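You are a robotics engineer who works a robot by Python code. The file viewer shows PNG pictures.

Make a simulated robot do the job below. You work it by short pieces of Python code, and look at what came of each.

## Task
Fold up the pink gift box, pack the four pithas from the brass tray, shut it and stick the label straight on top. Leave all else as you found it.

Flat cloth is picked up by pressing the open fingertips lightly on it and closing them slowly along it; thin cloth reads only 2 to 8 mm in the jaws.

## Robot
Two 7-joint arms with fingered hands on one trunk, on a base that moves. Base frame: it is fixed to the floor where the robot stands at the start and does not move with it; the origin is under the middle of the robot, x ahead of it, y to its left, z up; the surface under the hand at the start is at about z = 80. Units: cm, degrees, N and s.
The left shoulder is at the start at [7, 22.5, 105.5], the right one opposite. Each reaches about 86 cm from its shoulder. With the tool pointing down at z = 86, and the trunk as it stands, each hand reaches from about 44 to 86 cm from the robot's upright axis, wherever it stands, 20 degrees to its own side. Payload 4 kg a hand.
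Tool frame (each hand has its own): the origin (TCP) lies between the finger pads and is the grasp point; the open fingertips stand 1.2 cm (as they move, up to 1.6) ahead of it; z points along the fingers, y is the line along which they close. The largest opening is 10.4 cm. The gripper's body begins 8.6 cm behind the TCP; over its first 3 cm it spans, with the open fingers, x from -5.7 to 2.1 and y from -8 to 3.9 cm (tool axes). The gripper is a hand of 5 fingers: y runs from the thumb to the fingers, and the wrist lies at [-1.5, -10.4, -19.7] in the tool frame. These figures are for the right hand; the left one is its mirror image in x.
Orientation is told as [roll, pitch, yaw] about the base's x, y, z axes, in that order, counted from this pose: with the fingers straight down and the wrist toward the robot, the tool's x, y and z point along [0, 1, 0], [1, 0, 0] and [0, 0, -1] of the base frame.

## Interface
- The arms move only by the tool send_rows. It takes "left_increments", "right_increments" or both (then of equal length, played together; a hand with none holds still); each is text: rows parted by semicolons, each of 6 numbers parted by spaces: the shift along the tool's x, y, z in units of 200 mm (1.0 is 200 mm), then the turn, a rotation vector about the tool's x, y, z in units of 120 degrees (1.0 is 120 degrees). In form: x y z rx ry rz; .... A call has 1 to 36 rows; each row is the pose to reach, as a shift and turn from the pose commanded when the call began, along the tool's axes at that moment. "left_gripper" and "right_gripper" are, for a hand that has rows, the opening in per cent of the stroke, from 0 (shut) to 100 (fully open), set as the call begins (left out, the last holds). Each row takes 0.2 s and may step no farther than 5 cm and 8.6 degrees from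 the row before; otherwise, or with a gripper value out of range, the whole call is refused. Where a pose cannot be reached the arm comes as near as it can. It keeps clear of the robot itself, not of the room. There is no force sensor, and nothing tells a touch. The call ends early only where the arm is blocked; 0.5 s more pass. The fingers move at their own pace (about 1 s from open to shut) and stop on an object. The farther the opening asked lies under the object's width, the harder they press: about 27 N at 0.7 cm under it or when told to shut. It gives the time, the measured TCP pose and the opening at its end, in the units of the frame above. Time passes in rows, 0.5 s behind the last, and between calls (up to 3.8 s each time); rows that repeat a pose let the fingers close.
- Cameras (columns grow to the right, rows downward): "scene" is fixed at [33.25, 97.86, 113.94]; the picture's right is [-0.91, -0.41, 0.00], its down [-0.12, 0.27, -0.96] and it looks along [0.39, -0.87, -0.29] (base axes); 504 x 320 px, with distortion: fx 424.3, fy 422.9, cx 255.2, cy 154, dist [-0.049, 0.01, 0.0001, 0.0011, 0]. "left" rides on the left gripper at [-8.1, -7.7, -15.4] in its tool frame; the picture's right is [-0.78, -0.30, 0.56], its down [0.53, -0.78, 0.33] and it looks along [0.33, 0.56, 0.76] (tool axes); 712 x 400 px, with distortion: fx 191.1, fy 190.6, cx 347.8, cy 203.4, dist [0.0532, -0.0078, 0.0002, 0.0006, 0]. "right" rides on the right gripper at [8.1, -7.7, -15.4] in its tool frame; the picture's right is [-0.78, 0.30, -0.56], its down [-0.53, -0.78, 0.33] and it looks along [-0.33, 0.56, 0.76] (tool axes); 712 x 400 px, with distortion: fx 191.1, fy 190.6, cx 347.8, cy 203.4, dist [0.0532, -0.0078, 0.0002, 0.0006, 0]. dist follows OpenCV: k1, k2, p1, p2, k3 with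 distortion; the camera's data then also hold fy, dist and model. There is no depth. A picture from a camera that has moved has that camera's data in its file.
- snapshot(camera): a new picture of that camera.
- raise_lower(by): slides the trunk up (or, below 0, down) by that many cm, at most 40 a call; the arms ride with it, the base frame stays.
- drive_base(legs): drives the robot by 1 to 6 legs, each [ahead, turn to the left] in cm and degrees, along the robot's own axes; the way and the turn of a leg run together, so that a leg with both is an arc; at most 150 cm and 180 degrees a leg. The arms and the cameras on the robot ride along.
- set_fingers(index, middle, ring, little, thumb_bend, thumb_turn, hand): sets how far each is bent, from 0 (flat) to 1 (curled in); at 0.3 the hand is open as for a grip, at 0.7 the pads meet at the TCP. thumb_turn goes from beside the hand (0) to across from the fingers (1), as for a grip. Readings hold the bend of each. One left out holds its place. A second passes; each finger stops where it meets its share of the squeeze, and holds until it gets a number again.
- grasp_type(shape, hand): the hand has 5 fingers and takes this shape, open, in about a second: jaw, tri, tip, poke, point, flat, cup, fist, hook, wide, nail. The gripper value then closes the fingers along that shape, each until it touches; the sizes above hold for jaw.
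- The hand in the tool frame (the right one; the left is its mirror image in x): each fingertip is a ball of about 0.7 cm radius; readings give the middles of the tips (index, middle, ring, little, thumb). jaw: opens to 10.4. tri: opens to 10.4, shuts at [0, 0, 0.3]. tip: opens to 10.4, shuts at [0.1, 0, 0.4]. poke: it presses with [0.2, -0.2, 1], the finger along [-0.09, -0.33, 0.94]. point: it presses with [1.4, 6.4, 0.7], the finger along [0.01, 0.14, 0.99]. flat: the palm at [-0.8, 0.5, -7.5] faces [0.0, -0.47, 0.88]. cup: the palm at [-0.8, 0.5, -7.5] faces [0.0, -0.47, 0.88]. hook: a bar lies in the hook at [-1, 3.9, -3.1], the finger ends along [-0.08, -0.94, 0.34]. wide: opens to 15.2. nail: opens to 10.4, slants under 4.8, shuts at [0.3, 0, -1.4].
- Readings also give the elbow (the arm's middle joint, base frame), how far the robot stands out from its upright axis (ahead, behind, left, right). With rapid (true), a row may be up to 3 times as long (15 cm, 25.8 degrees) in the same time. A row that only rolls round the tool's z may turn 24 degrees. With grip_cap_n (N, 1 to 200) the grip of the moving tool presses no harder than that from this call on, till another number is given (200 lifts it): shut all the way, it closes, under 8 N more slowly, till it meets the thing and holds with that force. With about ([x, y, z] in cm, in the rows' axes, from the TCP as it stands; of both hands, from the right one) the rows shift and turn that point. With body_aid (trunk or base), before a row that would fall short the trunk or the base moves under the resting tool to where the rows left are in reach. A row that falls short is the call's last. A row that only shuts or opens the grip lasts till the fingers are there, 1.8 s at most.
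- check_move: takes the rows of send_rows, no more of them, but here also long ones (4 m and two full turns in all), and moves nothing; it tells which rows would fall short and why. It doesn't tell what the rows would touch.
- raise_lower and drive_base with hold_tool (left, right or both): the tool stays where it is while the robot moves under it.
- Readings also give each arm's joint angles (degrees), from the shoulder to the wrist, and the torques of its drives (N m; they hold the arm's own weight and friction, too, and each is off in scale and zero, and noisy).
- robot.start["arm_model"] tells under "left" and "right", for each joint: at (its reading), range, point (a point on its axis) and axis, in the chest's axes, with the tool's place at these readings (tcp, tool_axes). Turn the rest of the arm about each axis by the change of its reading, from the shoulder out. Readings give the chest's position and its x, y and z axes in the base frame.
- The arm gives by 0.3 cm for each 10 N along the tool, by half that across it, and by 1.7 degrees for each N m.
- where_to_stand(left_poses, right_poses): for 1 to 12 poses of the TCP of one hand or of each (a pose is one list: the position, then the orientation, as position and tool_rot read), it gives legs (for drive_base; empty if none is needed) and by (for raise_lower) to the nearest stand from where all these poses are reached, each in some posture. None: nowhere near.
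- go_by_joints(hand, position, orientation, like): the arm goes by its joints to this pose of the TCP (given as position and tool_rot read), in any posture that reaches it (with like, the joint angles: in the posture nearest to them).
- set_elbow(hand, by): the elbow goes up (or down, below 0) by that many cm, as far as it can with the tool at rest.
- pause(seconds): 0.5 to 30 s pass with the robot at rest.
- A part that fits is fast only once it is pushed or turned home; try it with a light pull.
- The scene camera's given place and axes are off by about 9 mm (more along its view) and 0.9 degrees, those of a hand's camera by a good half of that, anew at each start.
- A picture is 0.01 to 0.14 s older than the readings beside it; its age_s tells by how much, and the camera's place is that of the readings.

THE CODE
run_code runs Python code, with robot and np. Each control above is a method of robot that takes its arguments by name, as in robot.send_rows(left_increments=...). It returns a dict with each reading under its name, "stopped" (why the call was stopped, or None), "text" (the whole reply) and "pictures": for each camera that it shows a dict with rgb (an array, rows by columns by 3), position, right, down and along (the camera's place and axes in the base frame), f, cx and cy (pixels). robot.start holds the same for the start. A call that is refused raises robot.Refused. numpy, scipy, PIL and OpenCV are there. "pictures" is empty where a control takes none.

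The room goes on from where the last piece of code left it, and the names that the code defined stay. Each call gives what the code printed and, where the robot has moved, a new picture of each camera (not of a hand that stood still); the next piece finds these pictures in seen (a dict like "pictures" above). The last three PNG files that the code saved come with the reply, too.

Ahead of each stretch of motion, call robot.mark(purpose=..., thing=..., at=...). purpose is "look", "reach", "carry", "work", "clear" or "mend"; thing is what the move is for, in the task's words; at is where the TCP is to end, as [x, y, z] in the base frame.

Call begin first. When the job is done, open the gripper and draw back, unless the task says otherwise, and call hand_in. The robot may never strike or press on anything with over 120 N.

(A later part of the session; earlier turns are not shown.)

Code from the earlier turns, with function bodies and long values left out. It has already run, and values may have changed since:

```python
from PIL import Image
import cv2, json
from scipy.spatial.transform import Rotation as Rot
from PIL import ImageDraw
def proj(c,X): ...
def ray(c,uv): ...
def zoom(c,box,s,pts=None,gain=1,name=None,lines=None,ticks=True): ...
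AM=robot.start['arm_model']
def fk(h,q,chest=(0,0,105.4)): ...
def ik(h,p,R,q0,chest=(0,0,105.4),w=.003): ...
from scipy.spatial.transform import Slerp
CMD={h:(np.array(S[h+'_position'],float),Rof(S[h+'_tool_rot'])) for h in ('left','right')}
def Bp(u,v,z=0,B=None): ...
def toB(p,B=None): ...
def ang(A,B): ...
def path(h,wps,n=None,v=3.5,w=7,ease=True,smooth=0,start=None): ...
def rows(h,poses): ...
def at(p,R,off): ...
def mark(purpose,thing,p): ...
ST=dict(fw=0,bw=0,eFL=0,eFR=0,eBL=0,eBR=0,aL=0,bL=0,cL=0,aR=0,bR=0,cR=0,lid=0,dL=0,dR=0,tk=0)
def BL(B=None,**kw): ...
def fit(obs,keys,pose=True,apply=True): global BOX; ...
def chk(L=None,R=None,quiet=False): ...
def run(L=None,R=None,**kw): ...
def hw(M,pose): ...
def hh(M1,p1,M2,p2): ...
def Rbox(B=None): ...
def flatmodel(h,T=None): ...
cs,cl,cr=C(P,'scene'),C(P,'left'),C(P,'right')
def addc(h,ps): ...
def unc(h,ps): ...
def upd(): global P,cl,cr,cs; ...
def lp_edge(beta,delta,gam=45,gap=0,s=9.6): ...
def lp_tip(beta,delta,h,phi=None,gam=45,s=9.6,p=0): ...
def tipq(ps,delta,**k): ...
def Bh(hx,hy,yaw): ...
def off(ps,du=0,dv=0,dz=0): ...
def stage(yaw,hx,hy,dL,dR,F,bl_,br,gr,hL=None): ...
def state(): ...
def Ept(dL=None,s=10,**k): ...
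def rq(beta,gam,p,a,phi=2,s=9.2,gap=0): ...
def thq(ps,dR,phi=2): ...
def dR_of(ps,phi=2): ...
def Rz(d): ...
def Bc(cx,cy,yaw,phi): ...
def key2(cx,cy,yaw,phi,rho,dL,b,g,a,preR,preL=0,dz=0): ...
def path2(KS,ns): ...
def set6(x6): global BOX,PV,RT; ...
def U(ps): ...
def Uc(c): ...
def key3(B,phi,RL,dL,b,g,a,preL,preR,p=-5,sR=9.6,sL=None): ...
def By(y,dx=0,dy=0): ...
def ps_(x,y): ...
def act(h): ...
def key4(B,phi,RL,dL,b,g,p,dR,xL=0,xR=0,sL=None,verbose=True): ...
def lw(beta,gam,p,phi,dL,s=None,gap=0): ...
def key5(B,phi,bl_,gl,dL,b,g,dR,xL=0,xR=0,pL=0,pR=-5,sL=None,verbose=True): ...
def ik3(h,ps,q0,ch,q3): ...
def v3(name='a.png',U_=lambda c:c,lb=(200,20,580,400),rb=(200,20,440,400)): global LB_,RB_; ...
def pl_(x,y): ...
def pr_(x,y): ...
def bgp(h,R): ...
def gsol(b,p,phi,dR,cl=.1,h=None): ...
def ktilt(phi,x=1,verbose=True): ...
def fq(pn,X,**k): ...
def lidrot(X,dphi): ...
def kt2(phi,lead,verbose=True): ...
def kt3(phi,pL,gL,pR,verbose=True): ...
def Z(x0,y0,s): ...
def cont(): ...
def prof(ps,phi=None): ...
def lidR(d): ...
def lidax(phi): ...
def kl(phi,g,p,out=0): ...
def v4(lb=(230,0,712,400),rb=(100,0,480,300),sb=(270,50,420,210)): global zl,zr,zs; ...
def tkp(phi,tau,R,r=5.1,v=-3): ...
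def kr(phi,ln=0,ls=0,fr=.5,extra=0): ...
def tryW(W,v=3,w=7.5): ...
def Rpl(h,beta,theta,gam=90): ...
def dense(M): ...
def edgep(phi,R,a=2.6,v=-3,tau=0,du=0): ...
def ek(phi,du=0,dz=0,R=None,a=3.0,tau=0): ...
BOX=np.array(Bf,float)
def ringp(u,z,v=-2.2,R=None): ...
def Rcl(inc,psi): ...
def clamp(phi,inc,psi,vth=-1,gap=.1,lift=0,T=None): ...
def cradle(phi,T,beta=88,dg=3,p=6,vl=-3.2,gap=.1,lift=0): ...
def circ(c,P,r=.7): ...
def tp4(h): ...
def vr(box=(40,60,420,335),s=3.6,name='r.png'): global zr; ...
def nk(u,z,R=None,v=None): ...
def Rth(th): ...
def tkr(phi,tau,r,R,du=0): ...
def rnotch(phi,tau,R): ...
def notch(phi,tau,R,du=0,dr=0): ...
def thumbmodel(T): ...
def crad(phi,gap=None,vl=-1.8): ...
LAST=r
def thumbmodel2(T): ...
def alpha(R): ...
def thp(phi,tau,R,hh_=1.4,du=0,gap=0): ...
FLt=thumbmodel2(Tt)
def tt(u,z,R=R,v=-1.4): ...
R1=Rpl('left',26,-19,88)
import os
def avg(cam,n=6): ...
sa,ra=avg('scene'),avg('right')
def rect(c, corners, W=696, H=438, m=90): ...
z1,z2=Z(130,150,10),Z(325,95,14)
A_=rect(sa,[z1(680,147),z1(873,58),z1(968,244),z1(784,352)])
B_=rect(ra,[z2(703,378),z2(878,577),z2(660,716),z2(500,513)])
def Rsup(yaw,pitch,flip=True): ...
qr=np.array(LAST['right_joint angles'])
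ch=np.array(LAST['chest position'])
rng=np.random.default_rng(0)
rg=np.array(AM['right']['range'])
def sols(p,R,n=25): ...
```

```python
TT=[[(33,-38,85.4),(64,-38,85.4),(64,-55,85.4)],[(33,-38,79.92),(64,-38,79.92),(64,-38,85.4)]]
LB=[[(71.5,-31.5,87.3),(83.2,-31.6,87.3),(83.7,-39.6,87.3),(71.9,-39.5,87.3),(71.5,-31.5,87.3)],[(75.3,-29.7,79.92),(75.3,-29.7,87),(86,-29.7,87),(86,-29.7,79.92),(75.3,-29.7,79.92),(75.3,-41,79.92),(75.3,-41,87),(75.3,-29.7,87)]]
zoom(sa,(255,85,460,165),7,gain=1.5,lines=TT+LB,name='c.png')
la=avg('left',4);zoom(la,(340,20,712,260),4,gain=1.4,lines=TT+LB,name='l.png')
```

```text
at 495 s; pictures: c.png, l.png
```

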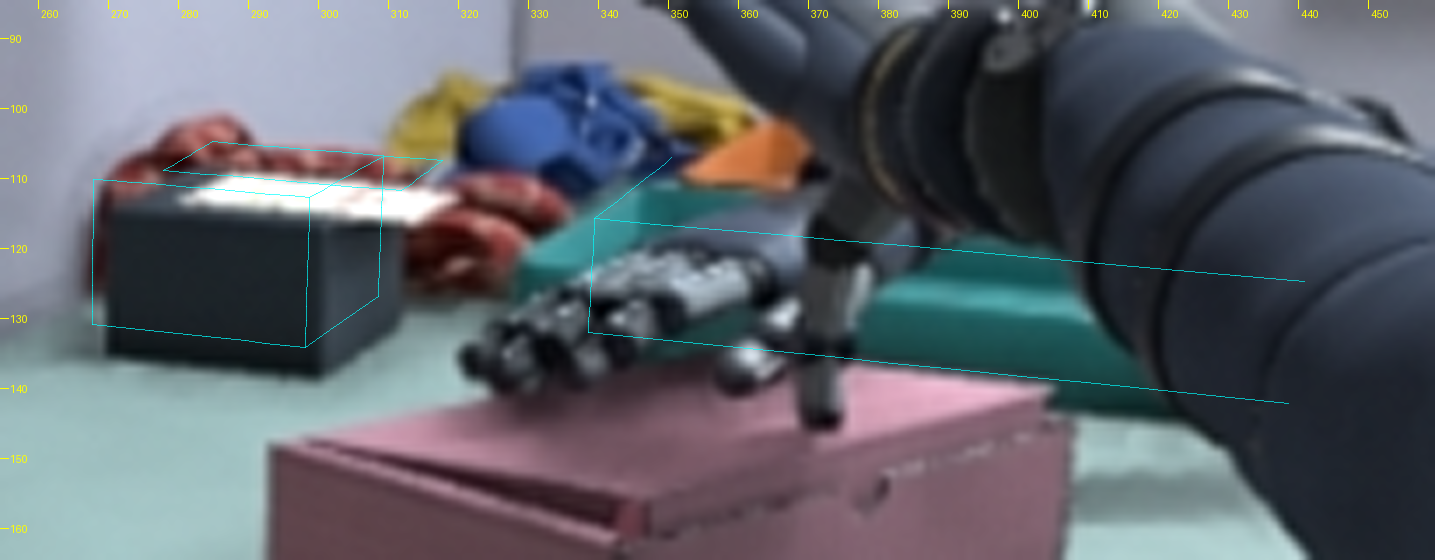

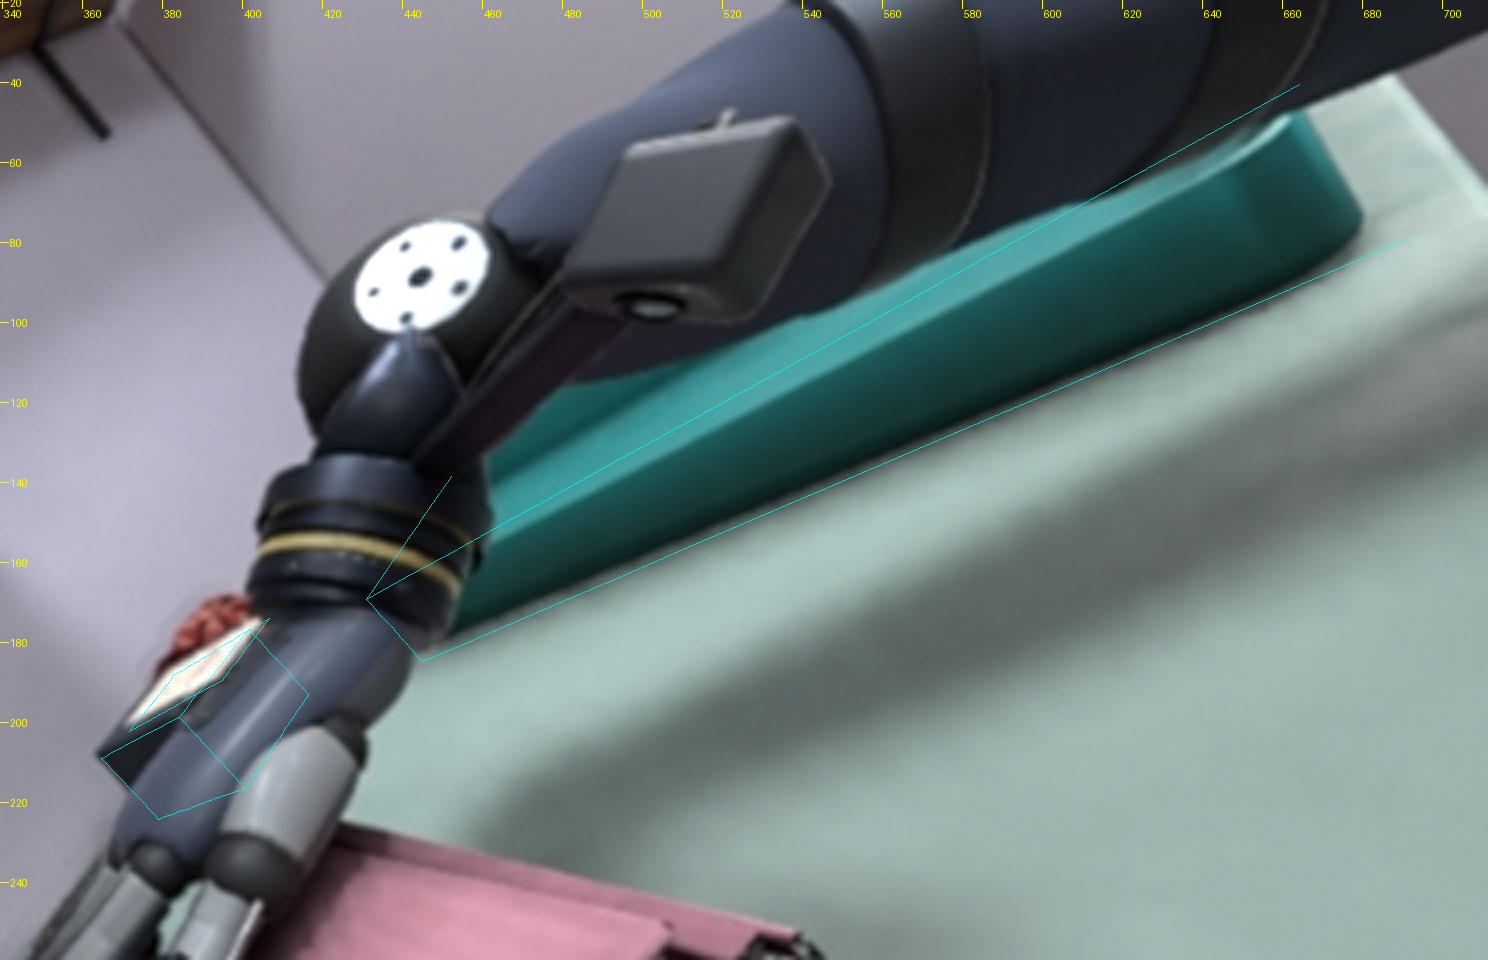

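```python
WR=np.array([-1.5,-10.4,-19.7])
OBS={'teal':([33,-70,79],[68.5,-39.3,85.3]),'block':([75.2,-41.5,79],[86.2,-29.5,87.1]),'label':([71.3,-39.8,87.1],[84,-31.3,87.5]),'cloth':([66,-65,79],[94,-42,88]),'table':([33,-100,70],[94,100,79.92]),'shelf':([70,-100,117],[94,100,125])}
def obsclear(M,ps,thr=1.5,lidz=7.8):
    X=hw(M,ps);o={}
    for k,(a,b) in OBS.items():
        d=np.linalg.norm(np.maximum(0,np.maximum(np.array(a)-X,X-np.array(b))),axis=1)-M['r']
        if d.min()<thr:o[k+'-'+M['n'][d.argmin()]]=round(float(d.min()),1)
    Xb=toB(X);d=np.linalg.norm(np.maximum(0,np.maximum(np.array([-7.4,-11.7,0])-Xb,Xb-np.array([7.4,11.7,lidz]))),axis=1)-M['r']
    if d.min()<thr:o['box-'+M['n'][d.argmin()]]=round(float(d.min()),1)
    return o
FRp=flatmodel('right',LAST['right_fingertips'])
YO=10
RP=Rsup(YO,0);PP=np.array([72.7,-34,87.3])
LOOK=(PP+[-7.5,-.3,6.5],Rsup(YO,8))
c0=CMD['right'];w0=c0[0]+c0[1]@WR;w1=LOOK[0]+LOOK[1]@WR;print(w0,w1)
lift=(c0[0]+Rbox()@[1.0,-1.5,3.5],c0[1])
sl_=Slerp([0,1],Rot.from_matrix([c0[1],LOOK[1]]));wl=lift[0]+lift[1]@WR
wps=[off(c0,.5,0,1.2),lift]+[at(wl+(w1-wl)*min(1,t*1.25)**.8+np.array([0,0,2.5])*np.sin(np.pi*t),sl_(t).as_matrix(),WR) for t in np.linspace(.1,1,10)]
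Rr=path('right',wps,v=4,w=7.6,smooth=.4);print(len(Rr))
for w in Rr: print(np.round(w[0],1),obsclear(FRp,w,2.5),hh(FRp,w,FLt,act('left'))[0])
print(chk(None,Rr))
Rtilt=lambda d:Rot.from_rotvec(Rbox()@np.array([0,1.,0])*np.radians(d)).as_matrix()
PL=(Bp(-4.0,-.5,11.2),Rtilt(19)@Rsup(BOX[3]+YO,0))
seq=Rr[1::2]+[LOOK,(PP,RP),(PP+[-2,2,6],RP),(Bp(-6,-12,16),Rsup(-5,10)),PL]
rr=robot.check_move(right_increments=rows('right',seq));print(rr['text'][:900])
```

```text
[ 46.08 -21.58  96.42] [ 47.15 -35.96 106.84]
23
[52.5 -5.4 84.8] {'box-lit': 0.4} 4.4
[52.3 -7.5 86.6] {'box-lit': 2.0} 4.2
[52.2 -9.4 86.6] {'box-lit': 2.2} 4.8
[ 52.1 -11.3  86.6] {'box-lit': 2.4} 5.4
[ 52.2 -13.1  86.6] {'box-th': 2.2} 6.1
[ 52.3 -15.   86.6] {'box-th': 1.5} 6.5
[ 52.6 -16.8  86.6] {'box-idx': 0.8} 7.2
[ 53.  -18.7  86.7] {'box-idx': -0.1} 8.2
[ 53.6 -20.5  86.9] {'box-mid': -0.5} 9.4
[ 54.2 -22.4  87.1] {'box-mid': -0.5} 10.7
[ 55.  -24.1  87.4] {'box-ring': 0.7} 11.9
[ 55.8 -25.8  87.7] {} 13.2
[ 56.7 -27.5  88.2] {} 14.5
[ 57.6 -29.   88.7] {} 15.9
[ 58.6 -30.4  89.3] {} 17.2
[ 59.6 -31.8  89.9] {} 18.6
[ 60.6 -32.9  90.7] {} 20.0
[ 61.6 -33.9  91.4] {} 21.3
[ 62.6 -34.2  92. ] {} 22.2
[ 63.5 -34.4  92.5] {'teal-th': 2.2, 'table-mid': 2.5} 22.9
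[ 64.3 -34.4  93.1] {'teal-th': 2.4} 23.4
[ 64.9 -34.3  93.6] {} 23.8
[ 65.2 -34.3  93.8] {'teal-idx': 2.2} 23.9
23 rows: every row is in reach
True
right hand would fall short: row 16 (row 16: the arm would meet the other arm; short by 0.5 cm and 1.0 degrees; the last pose is in reach with the trunk moved by 10.0 cm; with body_aid the robot looks for a place from which the rows are in reach)
right fingertips at the last pose, as now bent (base frame): [[42.8, 3.7, 82.8], [43.8, 5.8, 81.8], [44.2, 8.0, 82.8], [46.7, 8.1, 87.2], [41.9, 0.8, 87.2]]
at 495 s; pictures: scene
```

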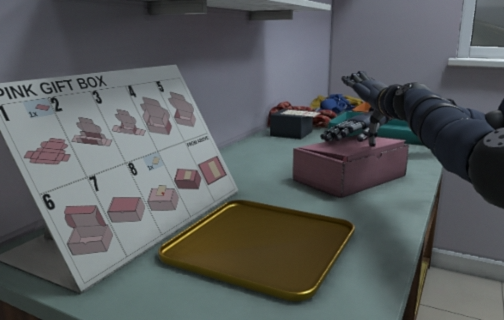

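```python
LOOK=(PP+[-7.5,.2,6.8],Rsup(YO,8));w1=LOOK[0]+LOOK[1]@WR
wps=[off(c0,.5,0,1.2),lift]+[at(wl+(w1-wl)*min(1,t*1.25)**.8+np.array([0,0,4.5])*np.sin(np.pi*t**.75),sl_(t).as_matrix(),WR) for t in np.linspace(.1,1,10)]
Rr=path('right',wps,v=4,w=7.6,smooth=.4)
L=path('left',[tt(-5.0,7.95,R1,0)],n=5)
print(len(Rr),[obsclear(FRp,w,2.0) for w in Rr],min(hh(FRp,w,FLt,L[-1])[0] for w in Rr))
```

```text
23 [{'box-lit': 0.4}, {}, {}, {}, {}, {}, {}, {}, {'box-idx': 1.4}, {'box-mid': 0.9}, {'box-mid': 1.2}, {}, {}, {}, {}, {}, {}, {}, {}, {}, {}, {}, {}] 2.4
at 495 s; pictures: none, as the robot has not moved
```

```python
wps=[off(c0,.5,-.2,1.2),lift]+[at(wl+(w1-wl)*min(1,t*1.4)**.8+np.array([0,0,4.5])*np.sin(np.pi*t**.8),sl_(t).as_matrix(),WR) for t in np.linspace(.1,1,10)]
Rr=path('right',wps,v=4,w=7.6,smooth=.4)
print(len(Rr),[obsclear(FRp,w,1.6) for w in Rr],[hh(FRp,w,FLt,l)[0] for w,l in zip(Rr,L+[L[-1]]*3)])
mark('reach','label',PP)
r0=LAST
r=run(L,Rr)
upd();ST.update(lid=90.5,tk=90)
zoom(cs,(280,90,430,210),7,gain=1.8,pts=tp4('left'),lines=BL(),name='c.png');zs=Z(280,90,7)
zoom(cl,(240,170,660,400),3,gain=1.7,pts=tp4('left'),lines=BL(),name='l.png')
zoom(cr,(200,20,620,320),3,gain=1.1,lines=LB,pts=tp4('right'),name='r.png')
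```

```text
23 [{'box-lit': 0.4}, {}, {}, {}, {}, {}, {}, {}, {}, {'box-mid': 1.4}, {}, {}, {}, {}, {}, {}, {}, {}, {}, {}, {}, {}, {}] [4.2, 3.3, 3.1, 2.6, 2.7, 3.4, 4.2, 5.2]
t 499.7 chest [-2.12, -0.15, 114.55]
left pos [51.09 -2.12 93.48] err [-0.27 -0.04  0.71] rot err [ 0.83  0.04 -0.16] open 15.2 wide elbow [25.08, 42.77, 98.08]
   q [48.9, 41.4, -68.2, 115.8, 12.1, -20.8, 41.4] tq [7.56, 4.0, 1.49, 1.63, 0.16, -0.52, 0.15]
   bend [0.14, 0.16, 0.13, 0.0, 0.0, 1.0] tips [[-0.56, 8.31, -1.55], [1.07, 8.33, -1.33], [2.67, 8.4, -1.62], [4.52, 7.67, -3.65], [-0.07, -8.55, -1.65]]
   tips in box [[4.58, -6.98, 20.4], [5.44, -5.58, 20.45], [5.98, -4.11, 20.89], [4.97, -1.71, 22.03], [-5.46, -0.09, 8.73]]
right pos [ 64.89 -34.01  94.16] err [-0.31 -0.21  0.06] rot err [ 0.05  0.11 -0.4 ] open 3.88 fingers elbow [19.46, -49.6, 102.14]
   q [45.6, 56.8, -42.6, 98.9, 51.8, -59.0, -156.1] tq [12.08, 7.49, 8.12, 1.75, -0.23, 1.25, -0.28]
   bend [0.01, 0.0, 0.0, 0.37, 0.7, 0.04] tips [[1.24, 9.56, -2.5], [-1.05, 10.62, -1.86], [-3.29, 9.84, -2.3], [-4.28, 5.05, -1.65], [4.0, 5.29, -3.98]]
   tips in box [[25.16, -29.19, 5.13], [24.2, -27.06, 3.99], [22.61, -25.45, 4.83], [23.09, -23.88, 9.48], [26.11, -31.93, 9.56]]
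at 500 s; pictures: scene, right, left, c.png, l.png, r.png
```

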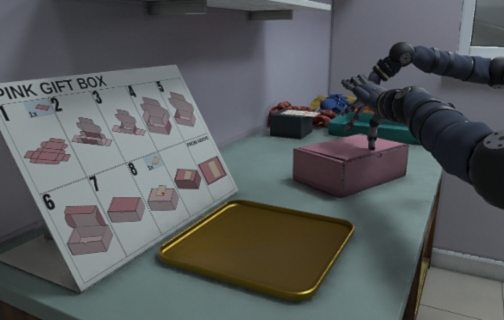

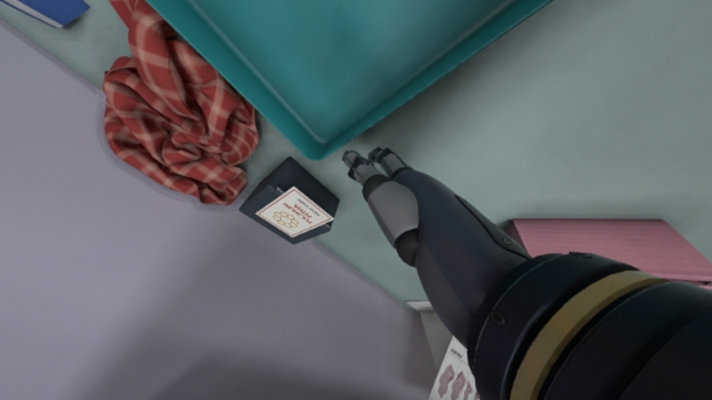

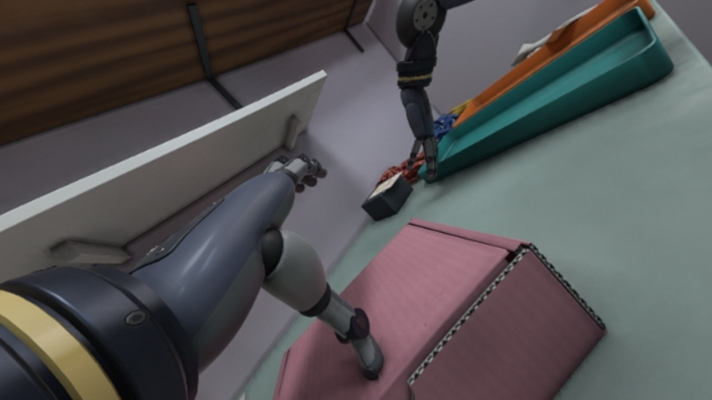

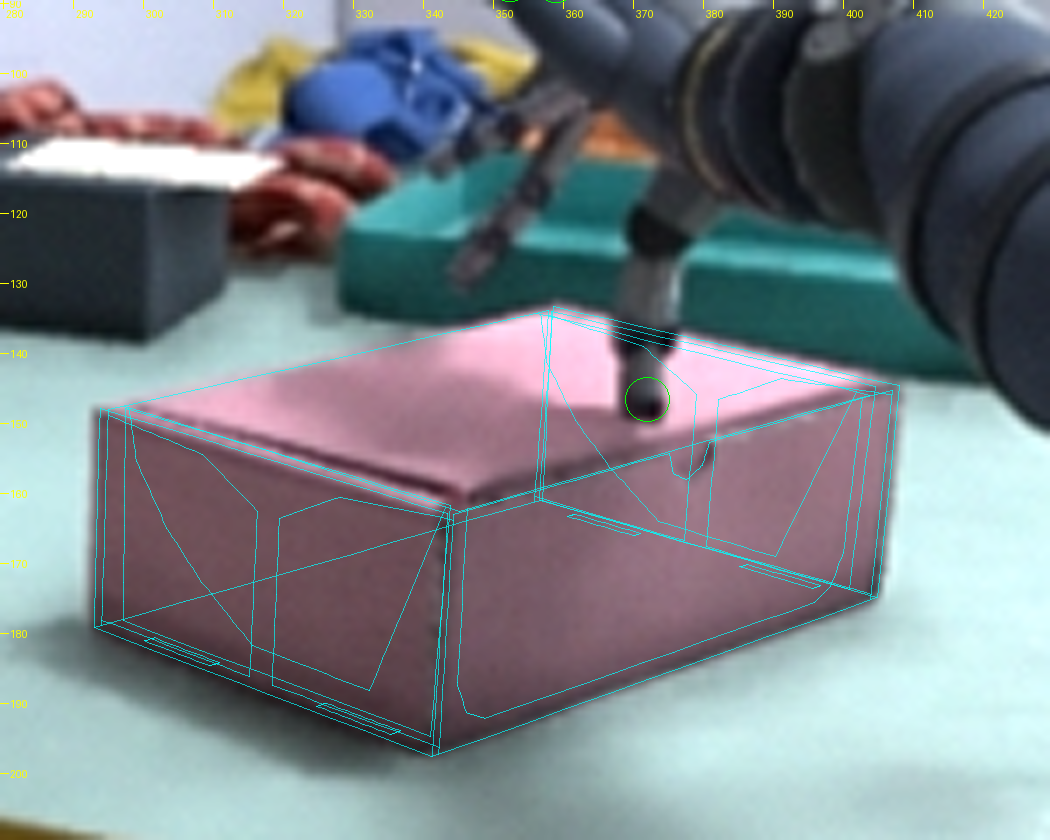

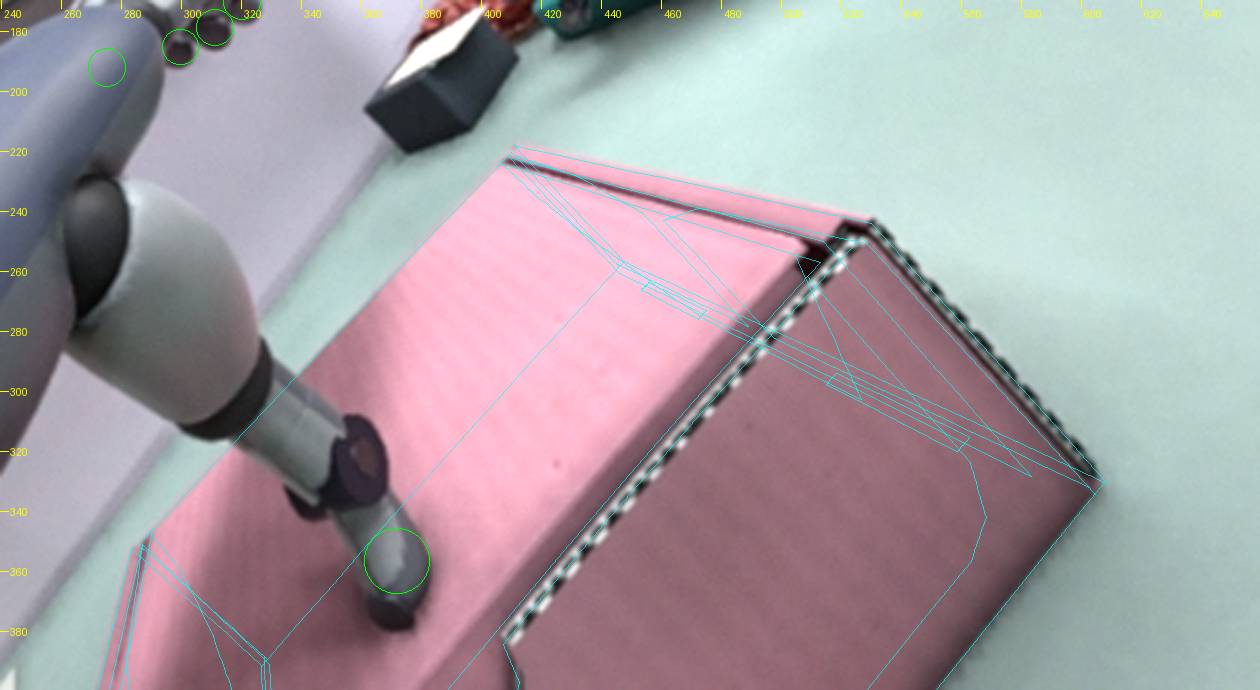

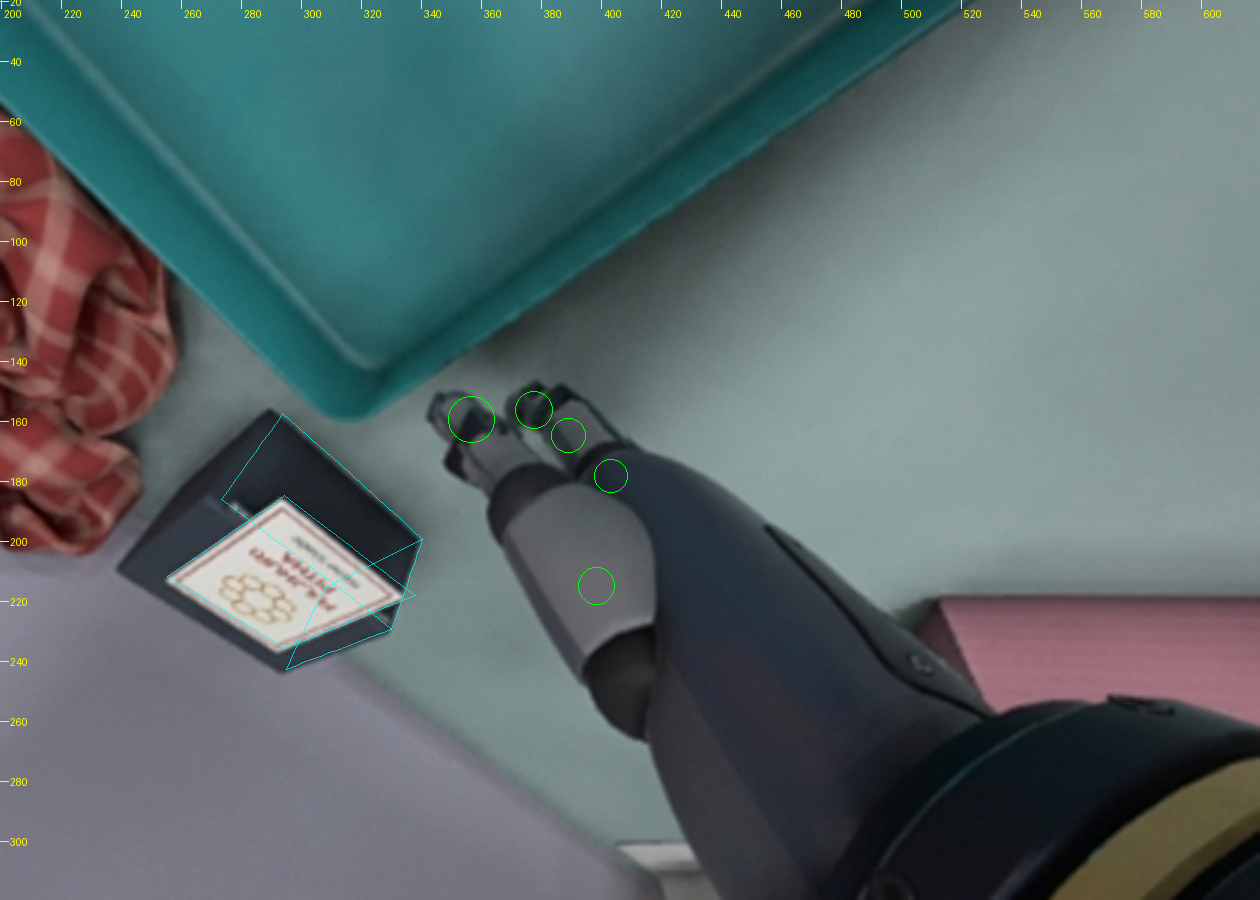

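```python
fs=sorted(os.listdir('pics'));print(len(fs),fs[:6],fs[-6:])
zl=Z(240,170,3)
obs=[(cs,'lid',(28.85,10.6,0),zs(468,494)),(cs,'base',(-7.3,11.7,0),zs(433,756)),(cs,'base',(7.3,11.7,0),zs(92,628)),(cs,'base',(-7.3,-11.7,0),zs(878,597)),(cl,'lid',(28.85,-10.6,0),zl(808,243)),(cl,'base',(-7.3,-11.7,0),zl(1103,484)),(cl,'owR',(-7.28,-19.17,0),zl(873,220)),(cl,'owR',(7.28,-19.17,0),zl(514,147))]
ST['lid']=88;fit(obs,['lid'])
zoom(cl,(400,200,560,400),6,gain=1.8,name='l.png')
zoom(cs,(285,125,415,175),11,gain=1.8,name='c.png')
```

```text
2162 ['000_left.json', '000_left.png', '000_right.json', '000_right.png', '000_scene.json', '000_scene.png'] ['995_scene.json', '995_scene.png', '998_scene.json', '998_scene.png', '999_left.json', '999_left.png']
box [ 51.98   1.62  79.92 -26.26] {'lid': 88.9} res [0.8, 0.9, 0.7, 0.4, 0.9, 2.5, 0.5, 0.2]
at 500 s; pictures: l.png, c.png
```

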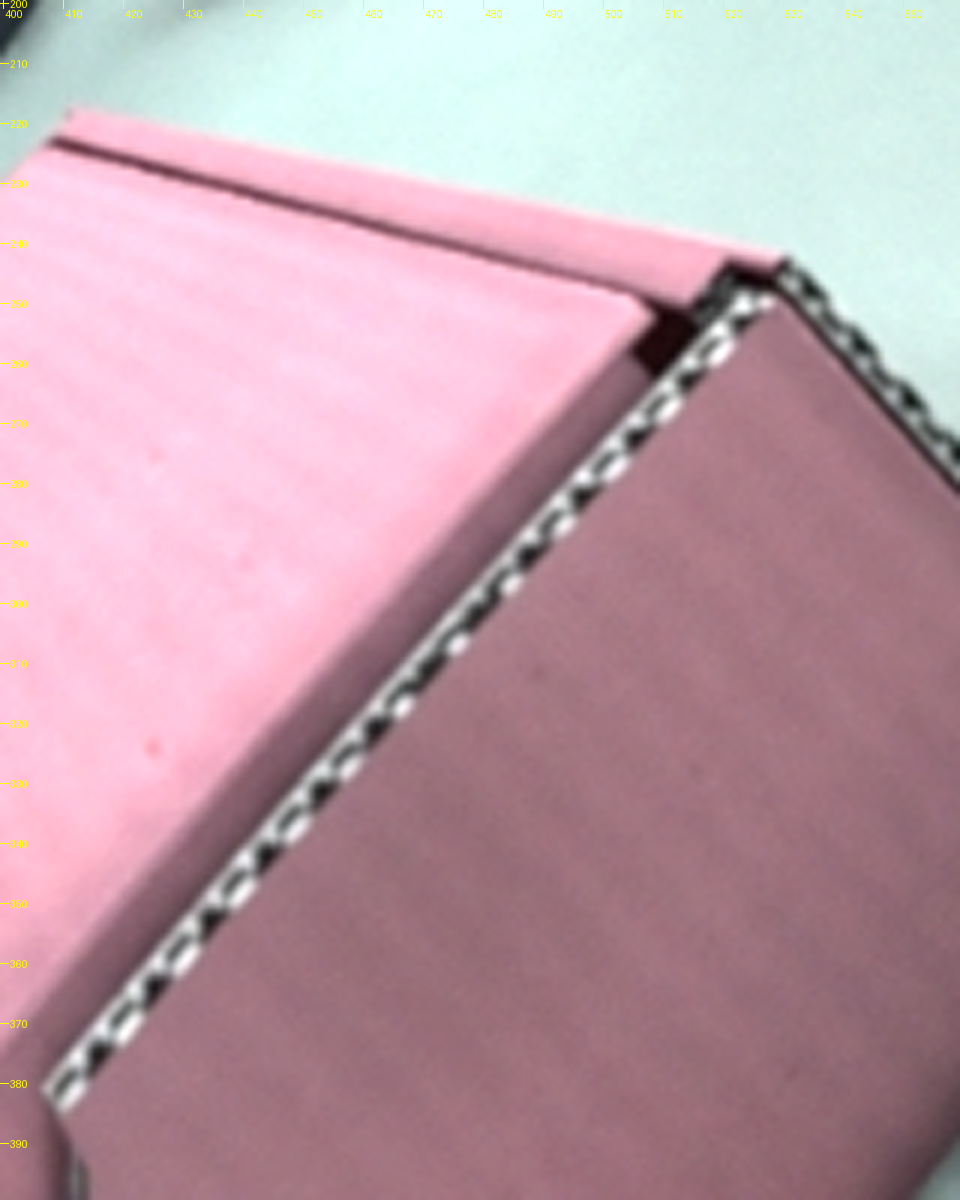

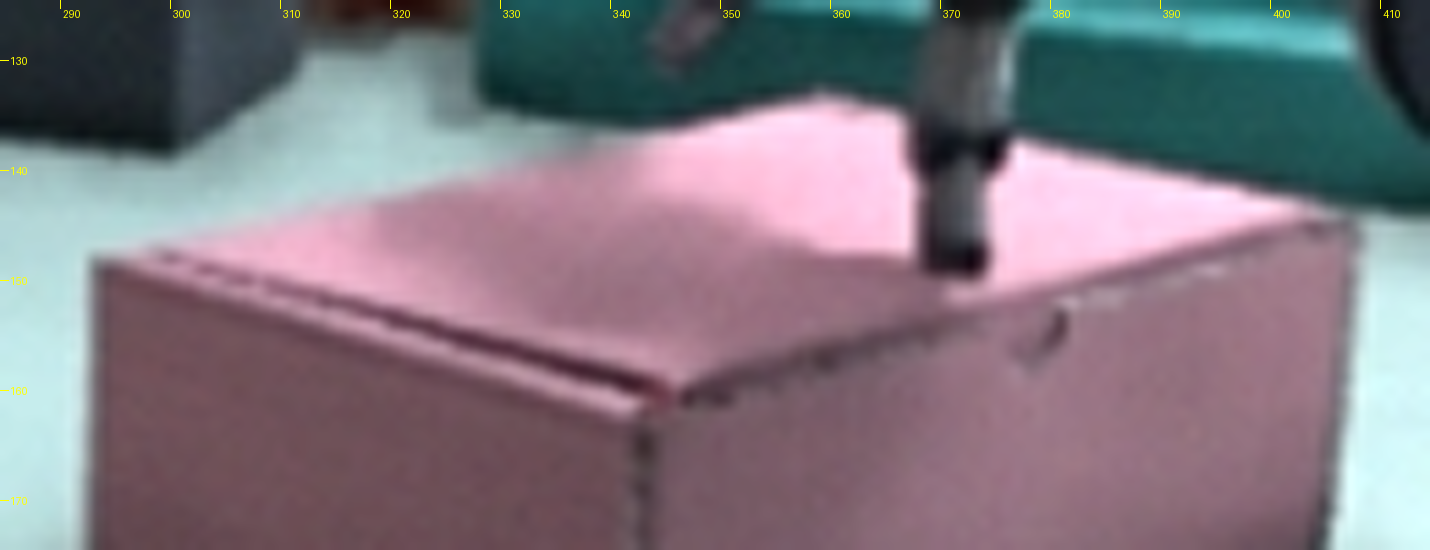

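```python
import json
ids=sorted({(int(f.split('_')[0]),f.split('_')[1].split('.')[0]) for f in fs if f.endswith('.png')})
hands=[i for i in ids if i[1]!='scene'];print(len(ids),len(hands),hands[-1])
print(open('pics/%03d_%s.json'%hands[-1]).read()[:600])
def gold(im):
    r_,g_,b_=[im[...,k].astype(float) for k in range(3)]
    return ((r_>b_*1.7)&(g_>b_*1.25)&(r_>g_*1.25)&(r_>50)).sum()
sc=[]
for i in hands[len(hands)//2:]:
    im=np.array(Image.open('pics/%03d_%s.png'%i).convert('RGB'));pk=((im[...,0]>im[...,1]*1.25)&(im[...,2]>im[...,1]*1.05)).sum()
    sc.append((i,int(gold(im)),int(pk)))
print([s for s in sc[::6]])
```

```text
1081 726 (1038, 'right')
{"position": [52.43, -44.67, 104.13], "right": [-0.7152, 0.6651, -0.2152], "down": [0.3421, 0.6015, 0.7219], "along": [0.6095, 0.4426, -0.6576], "f": 191.1, "cx": 347.8, "cy": 203.4, "fy": 190.6, "dist": [0.0532, -0.0078, 0.0002, 0.0006, 0], "model": "radial", "age_s": 0.029}
[((522, 'right'), 2145, 5805), ((530, 'right'), 4790, 8934), ((538, 'right'), 4459, 46715), ((550, 'right'), 4550, 58396), ((560, 'right'), 684, 74835), ((567, 'right'), 841, 73520), ((574, 'right'), 730, 62574), ((584, 'right'), 1318, 63663), ((592, 'right'), 3589, 20851), ((600, 'left'), 21158, 1978), ((608, 'left'), 19722, 1934), ((616, 'left'), 5774, 72534), ((623, 'right'), 809, 17334), ((630, 'right'), 3967, 20425), ((638, 'right'), 3592, 20475), ((646, 'right'), 2376, 18196), ((655, 'right'), 4825, 19576), ((663, 'left'), 91885, 2426), ((669, 'left'), 86112, 2237), ((678, 'left'), 4519, 91695), ((687, 'left'), 24649, 2801), ((695, 'left'), 15449, 126514), ((702, 'left'), 15547, 125894), ((712, 'left'), 8053, 39867), ((721, 'left'), 7071, 35787), ((730, 'left'), 7186, 54163), ((737, 'left'), 8085, 54363), ((746, 'left'), 7236, 41776), ((755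, 'left'), 7032, 32656), ((764, 'left'), 8097, 26748), ((773, 'left'), 13671, 30988), ((781, 'left'), 16046, 64519), ((789, 'left'), 17873, 58560), ((798, 'left'), 18005, 58700), ((806, 'left'), 13794, 113274), ((814, 'left'), 16354, 114747), ((822, 'left'), 17167, 103580), ((830, 'left'), 6843, 119572), ((840, 'left'), 3644, 109166), ((849, 'left'), 7349, 114996), ((857, 'left'), 7664, 119001), ((873, 'left'), 4380, 6156), ((879, 'left'), 4393, 6188), ((887, 'left'), 3052, 14516), ((897, 'left'), 1035, 13343), ((906, 'left'), 968, 13358), ((916, 'left'), 1943, 5306), ((924, 'left'), 1661, 5201), ((932, 'left'), 2460, 4560), ((940, 'left'), 150, 4893), ((949, 'left'), 5168, 14895), ((955, 'right'), 184, 41989), ((964, 'right'), 181, 42153), ((971, 'right'), 172, 42883), ((982, 'right'), 871, 34708), ((989, 'right'), 314, 33444), ((1000, 'right'), 857, 34836), ((1007, 'right'), 1889, 35159), ((1021, 'right'), 2109, 33464), ((1027, 'left'), 11904, 36277), ((1037, 'right'), 21, 8399)]
at 500 s; pictures: none, as the robot has not moved
```

```python
def loadpic(i):
    c=json.load(open('pics/%03d_%s.json'%i))
    for k in('position','right','down','along'):c[k]=np.array(c[k])
    c['rgb']=np.array(Image.open('pics/%03d_%s.png'%i).convert('RGB'));return c
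sel=[i for i in hands if i[1]=='left' and 690<=i[0]<=890][::6]
ims=[]
for i in sel[:12]:
    I=Image.fromarray((np.clip(loadpic(i)['rgb']*1.3,0,255)).astype(np.uint8)).resize((498,280));ImageDraw.Draw(I).text((5,5),str(i),fill=(255,255,0));ims.append(np.array(I))
while len(ims)%4: ims.append(ims[0]*0)
Image.fromarray(np.vstack([np.hstack(ims[k:k+4]) for k in range(0,len(ims),4)])).save('a.png')
```

```text
at 500 s; pictures: a.png
```

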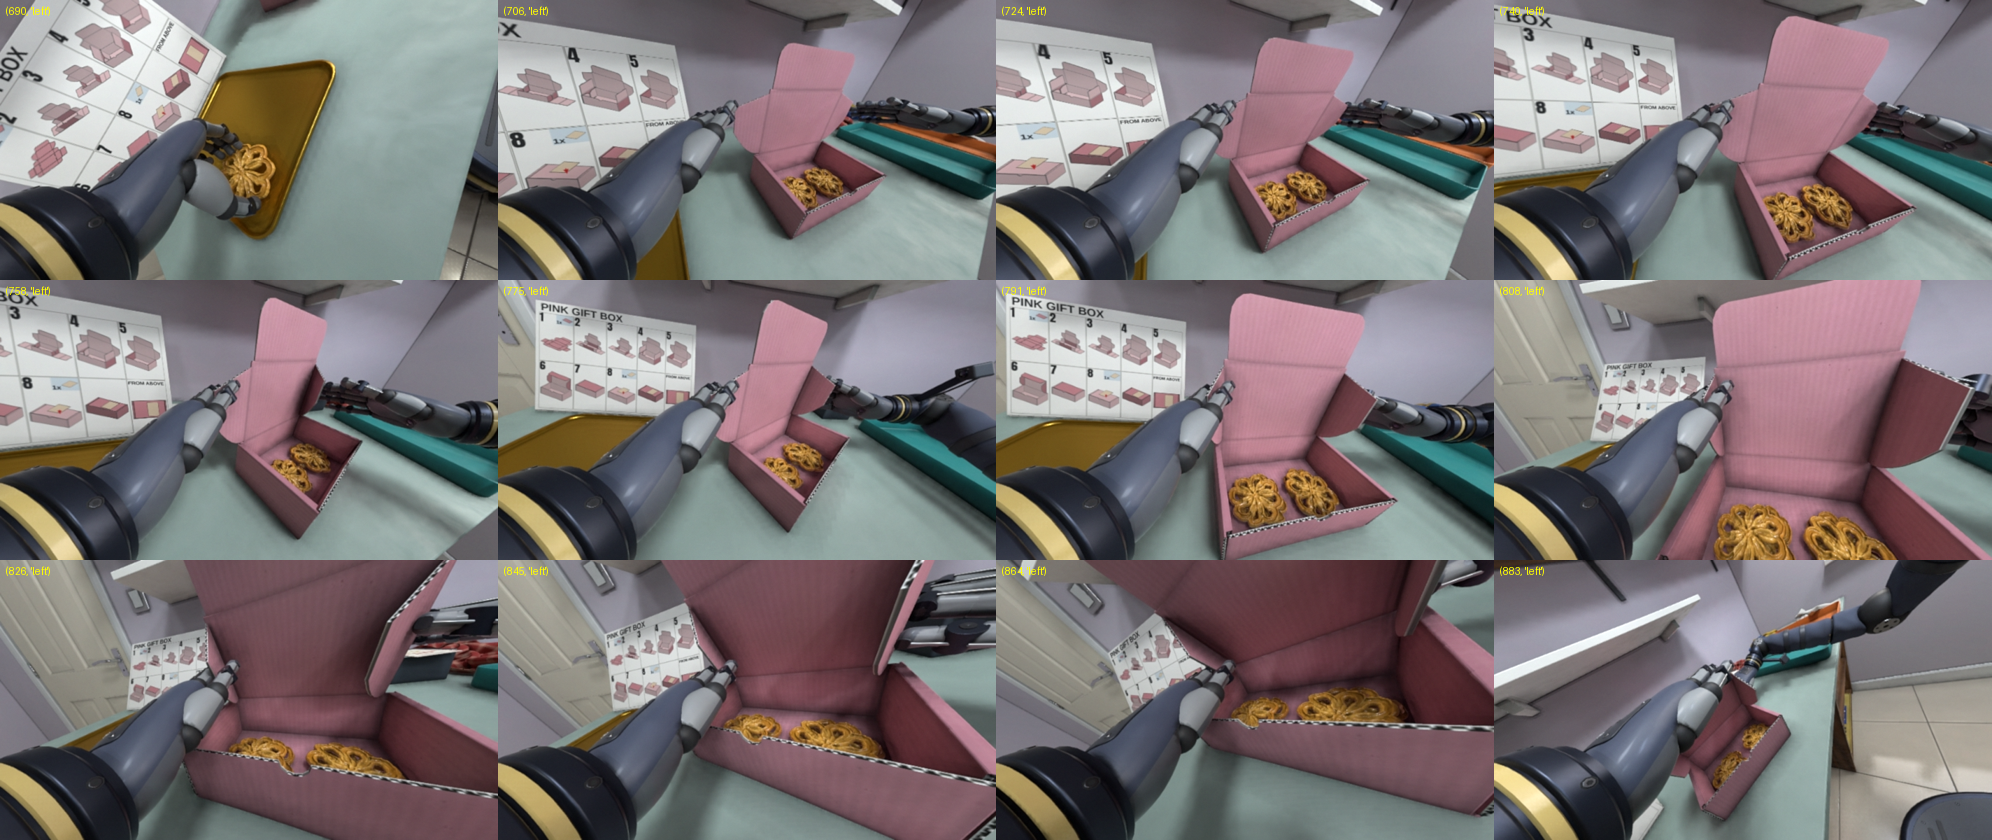

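```python
c791=loadpic((791,'left'));c808=loadpic((808,'left'))
I1=zoom(c791,(290,210,520,390),4.2,gain=1.5);I2=zoom(c808,(220,240,500,400),3.5,gain=1.5)
I1.save('a.png');I2.save('b.png');print(c791['position'],c808['position'])
late=[i for i in hands if i[1]=='left' and i[0]>=880]
ims=[]
for i in late[::5][:12]:
    I=Image.fromarray((np.clip(loadpic(i)['rgb']*1.5,0,255)).astype(np.uint8)[130:400,200:560]).resize((480,360));ImageDraw.Draw(I).text((5,5),str(i),fill=(255,255,0));ims.append(np.array(I))
while len(ims)%4: ims.append(ims[0]*0)
Image.fromarray(np.vstack([np.hstack(ims[k:k+4]) for k in range(0,len(ims),4)])).save('c.png')
```

```text
[ 33.78  10.32 104.09] [ 35.28   2.2  100.78]
at 500 s; pictures: a.png, b.png, c.png
```

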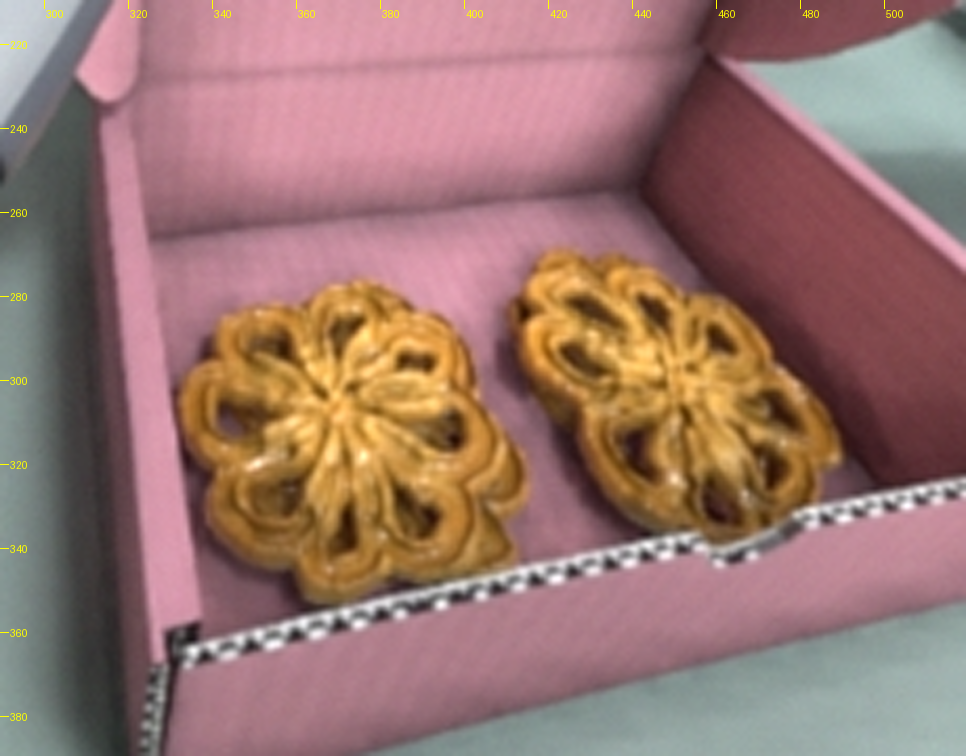

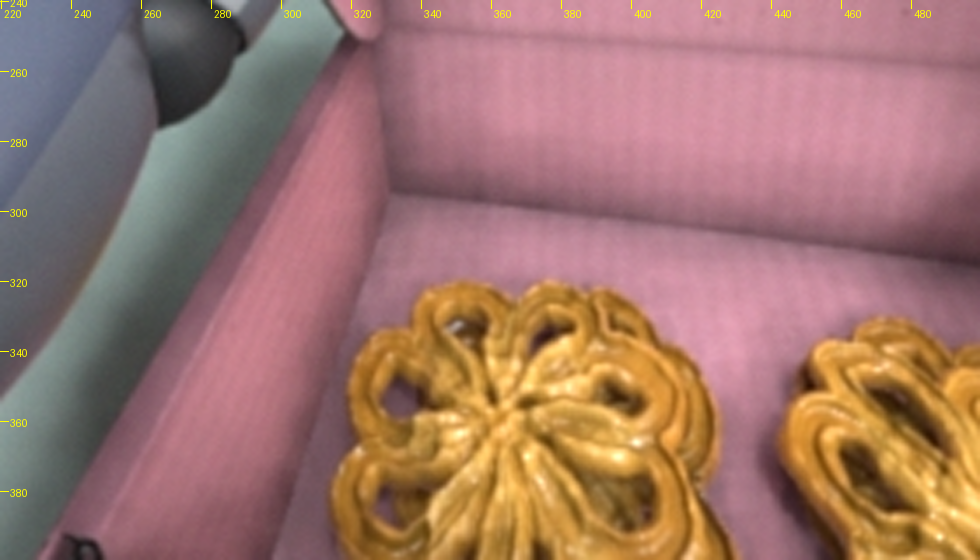

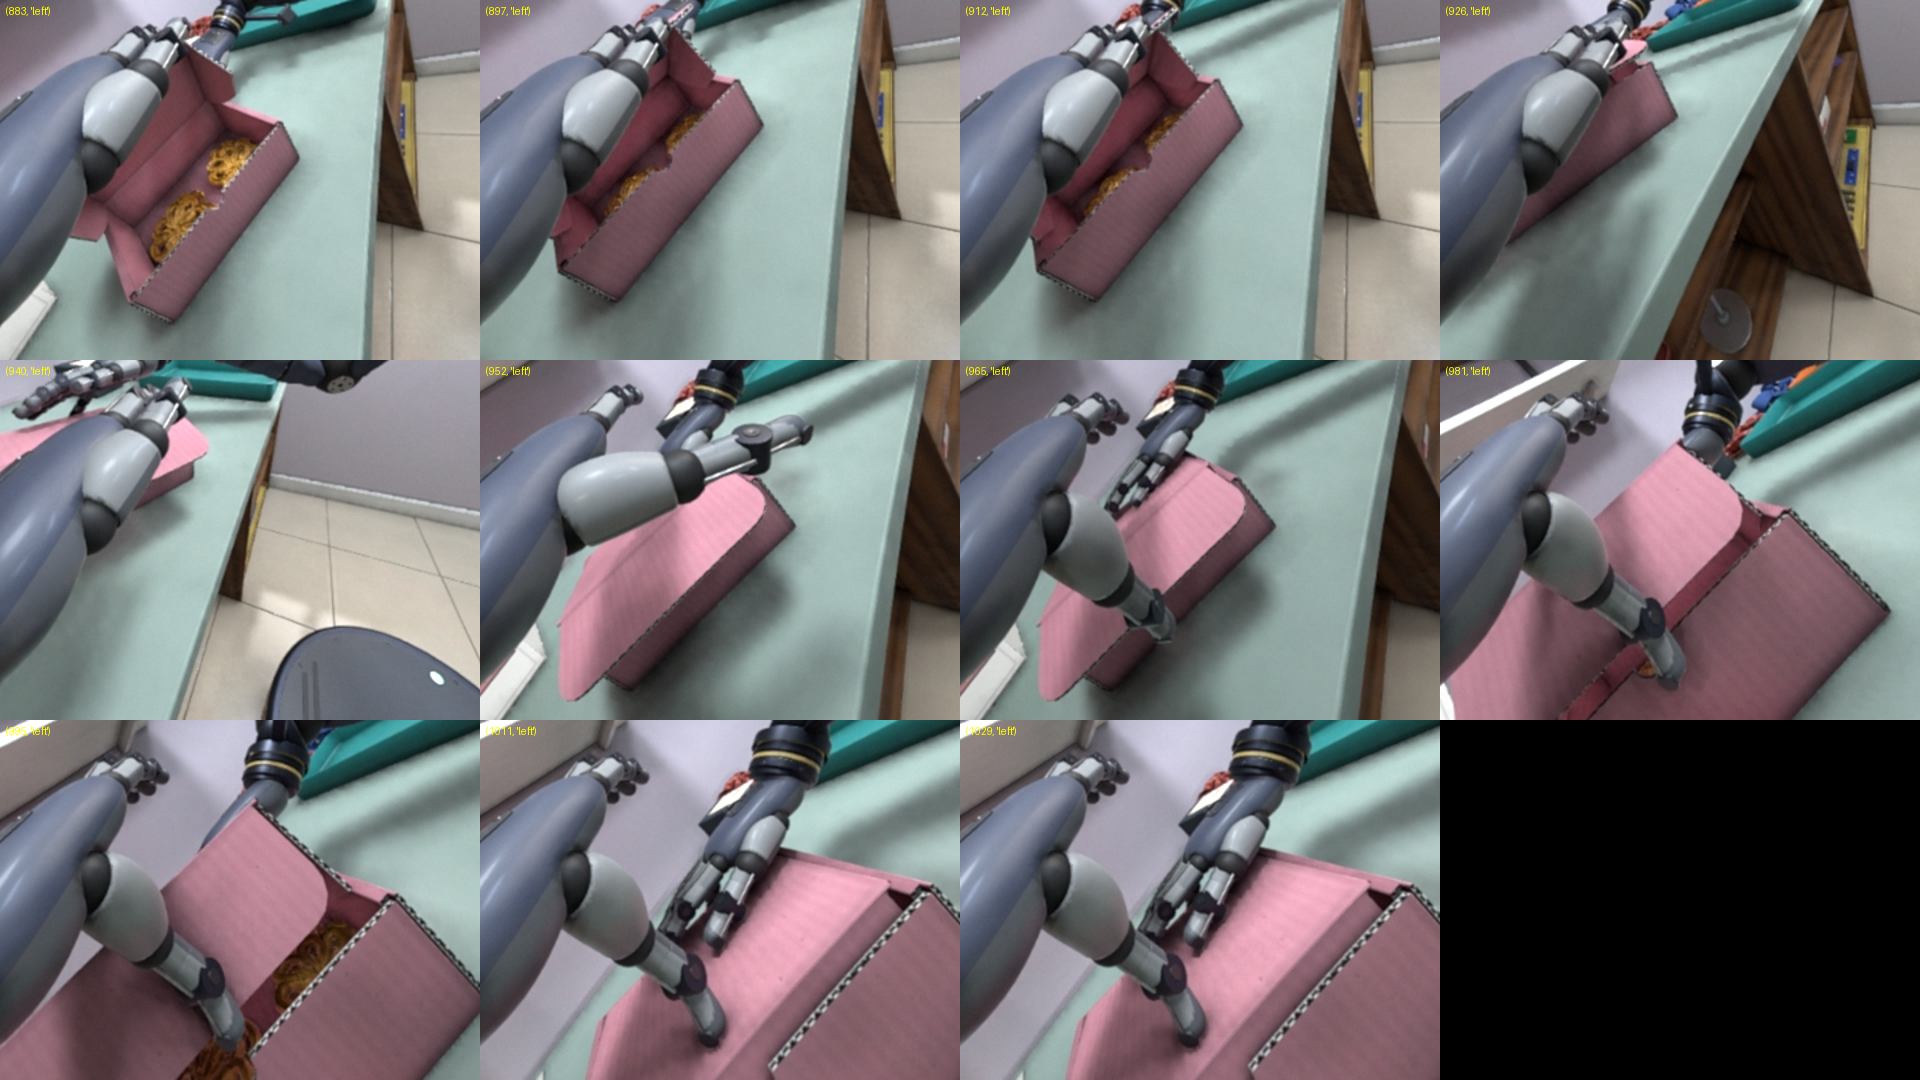

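```python
def avgc(cam,n=5):
    ims=[]
    for _ in range(n):
        ims.append(robot.snapshot(camera=cam)['pictures'][cam]['rgb'].astype(float))
    c=dict({'left':cl,'right':cr,'scene':cs}[cam]);c['rgb']=np.mean(ims,0);return c
ra=avgc('right');sa=avgc('scene');la=avgc('left')
zoom(ra,(230,150,350,250),10,gain=1.4,name='r.png')
zoom(sa,(262,98,328,143),16,gain=1.1,name='c.png')
zoom(la,(355,165,420,225),14,gain=1.2,name='l.png')
```

```text
at 500 s; pictures: r.png, c.png, l.png
```

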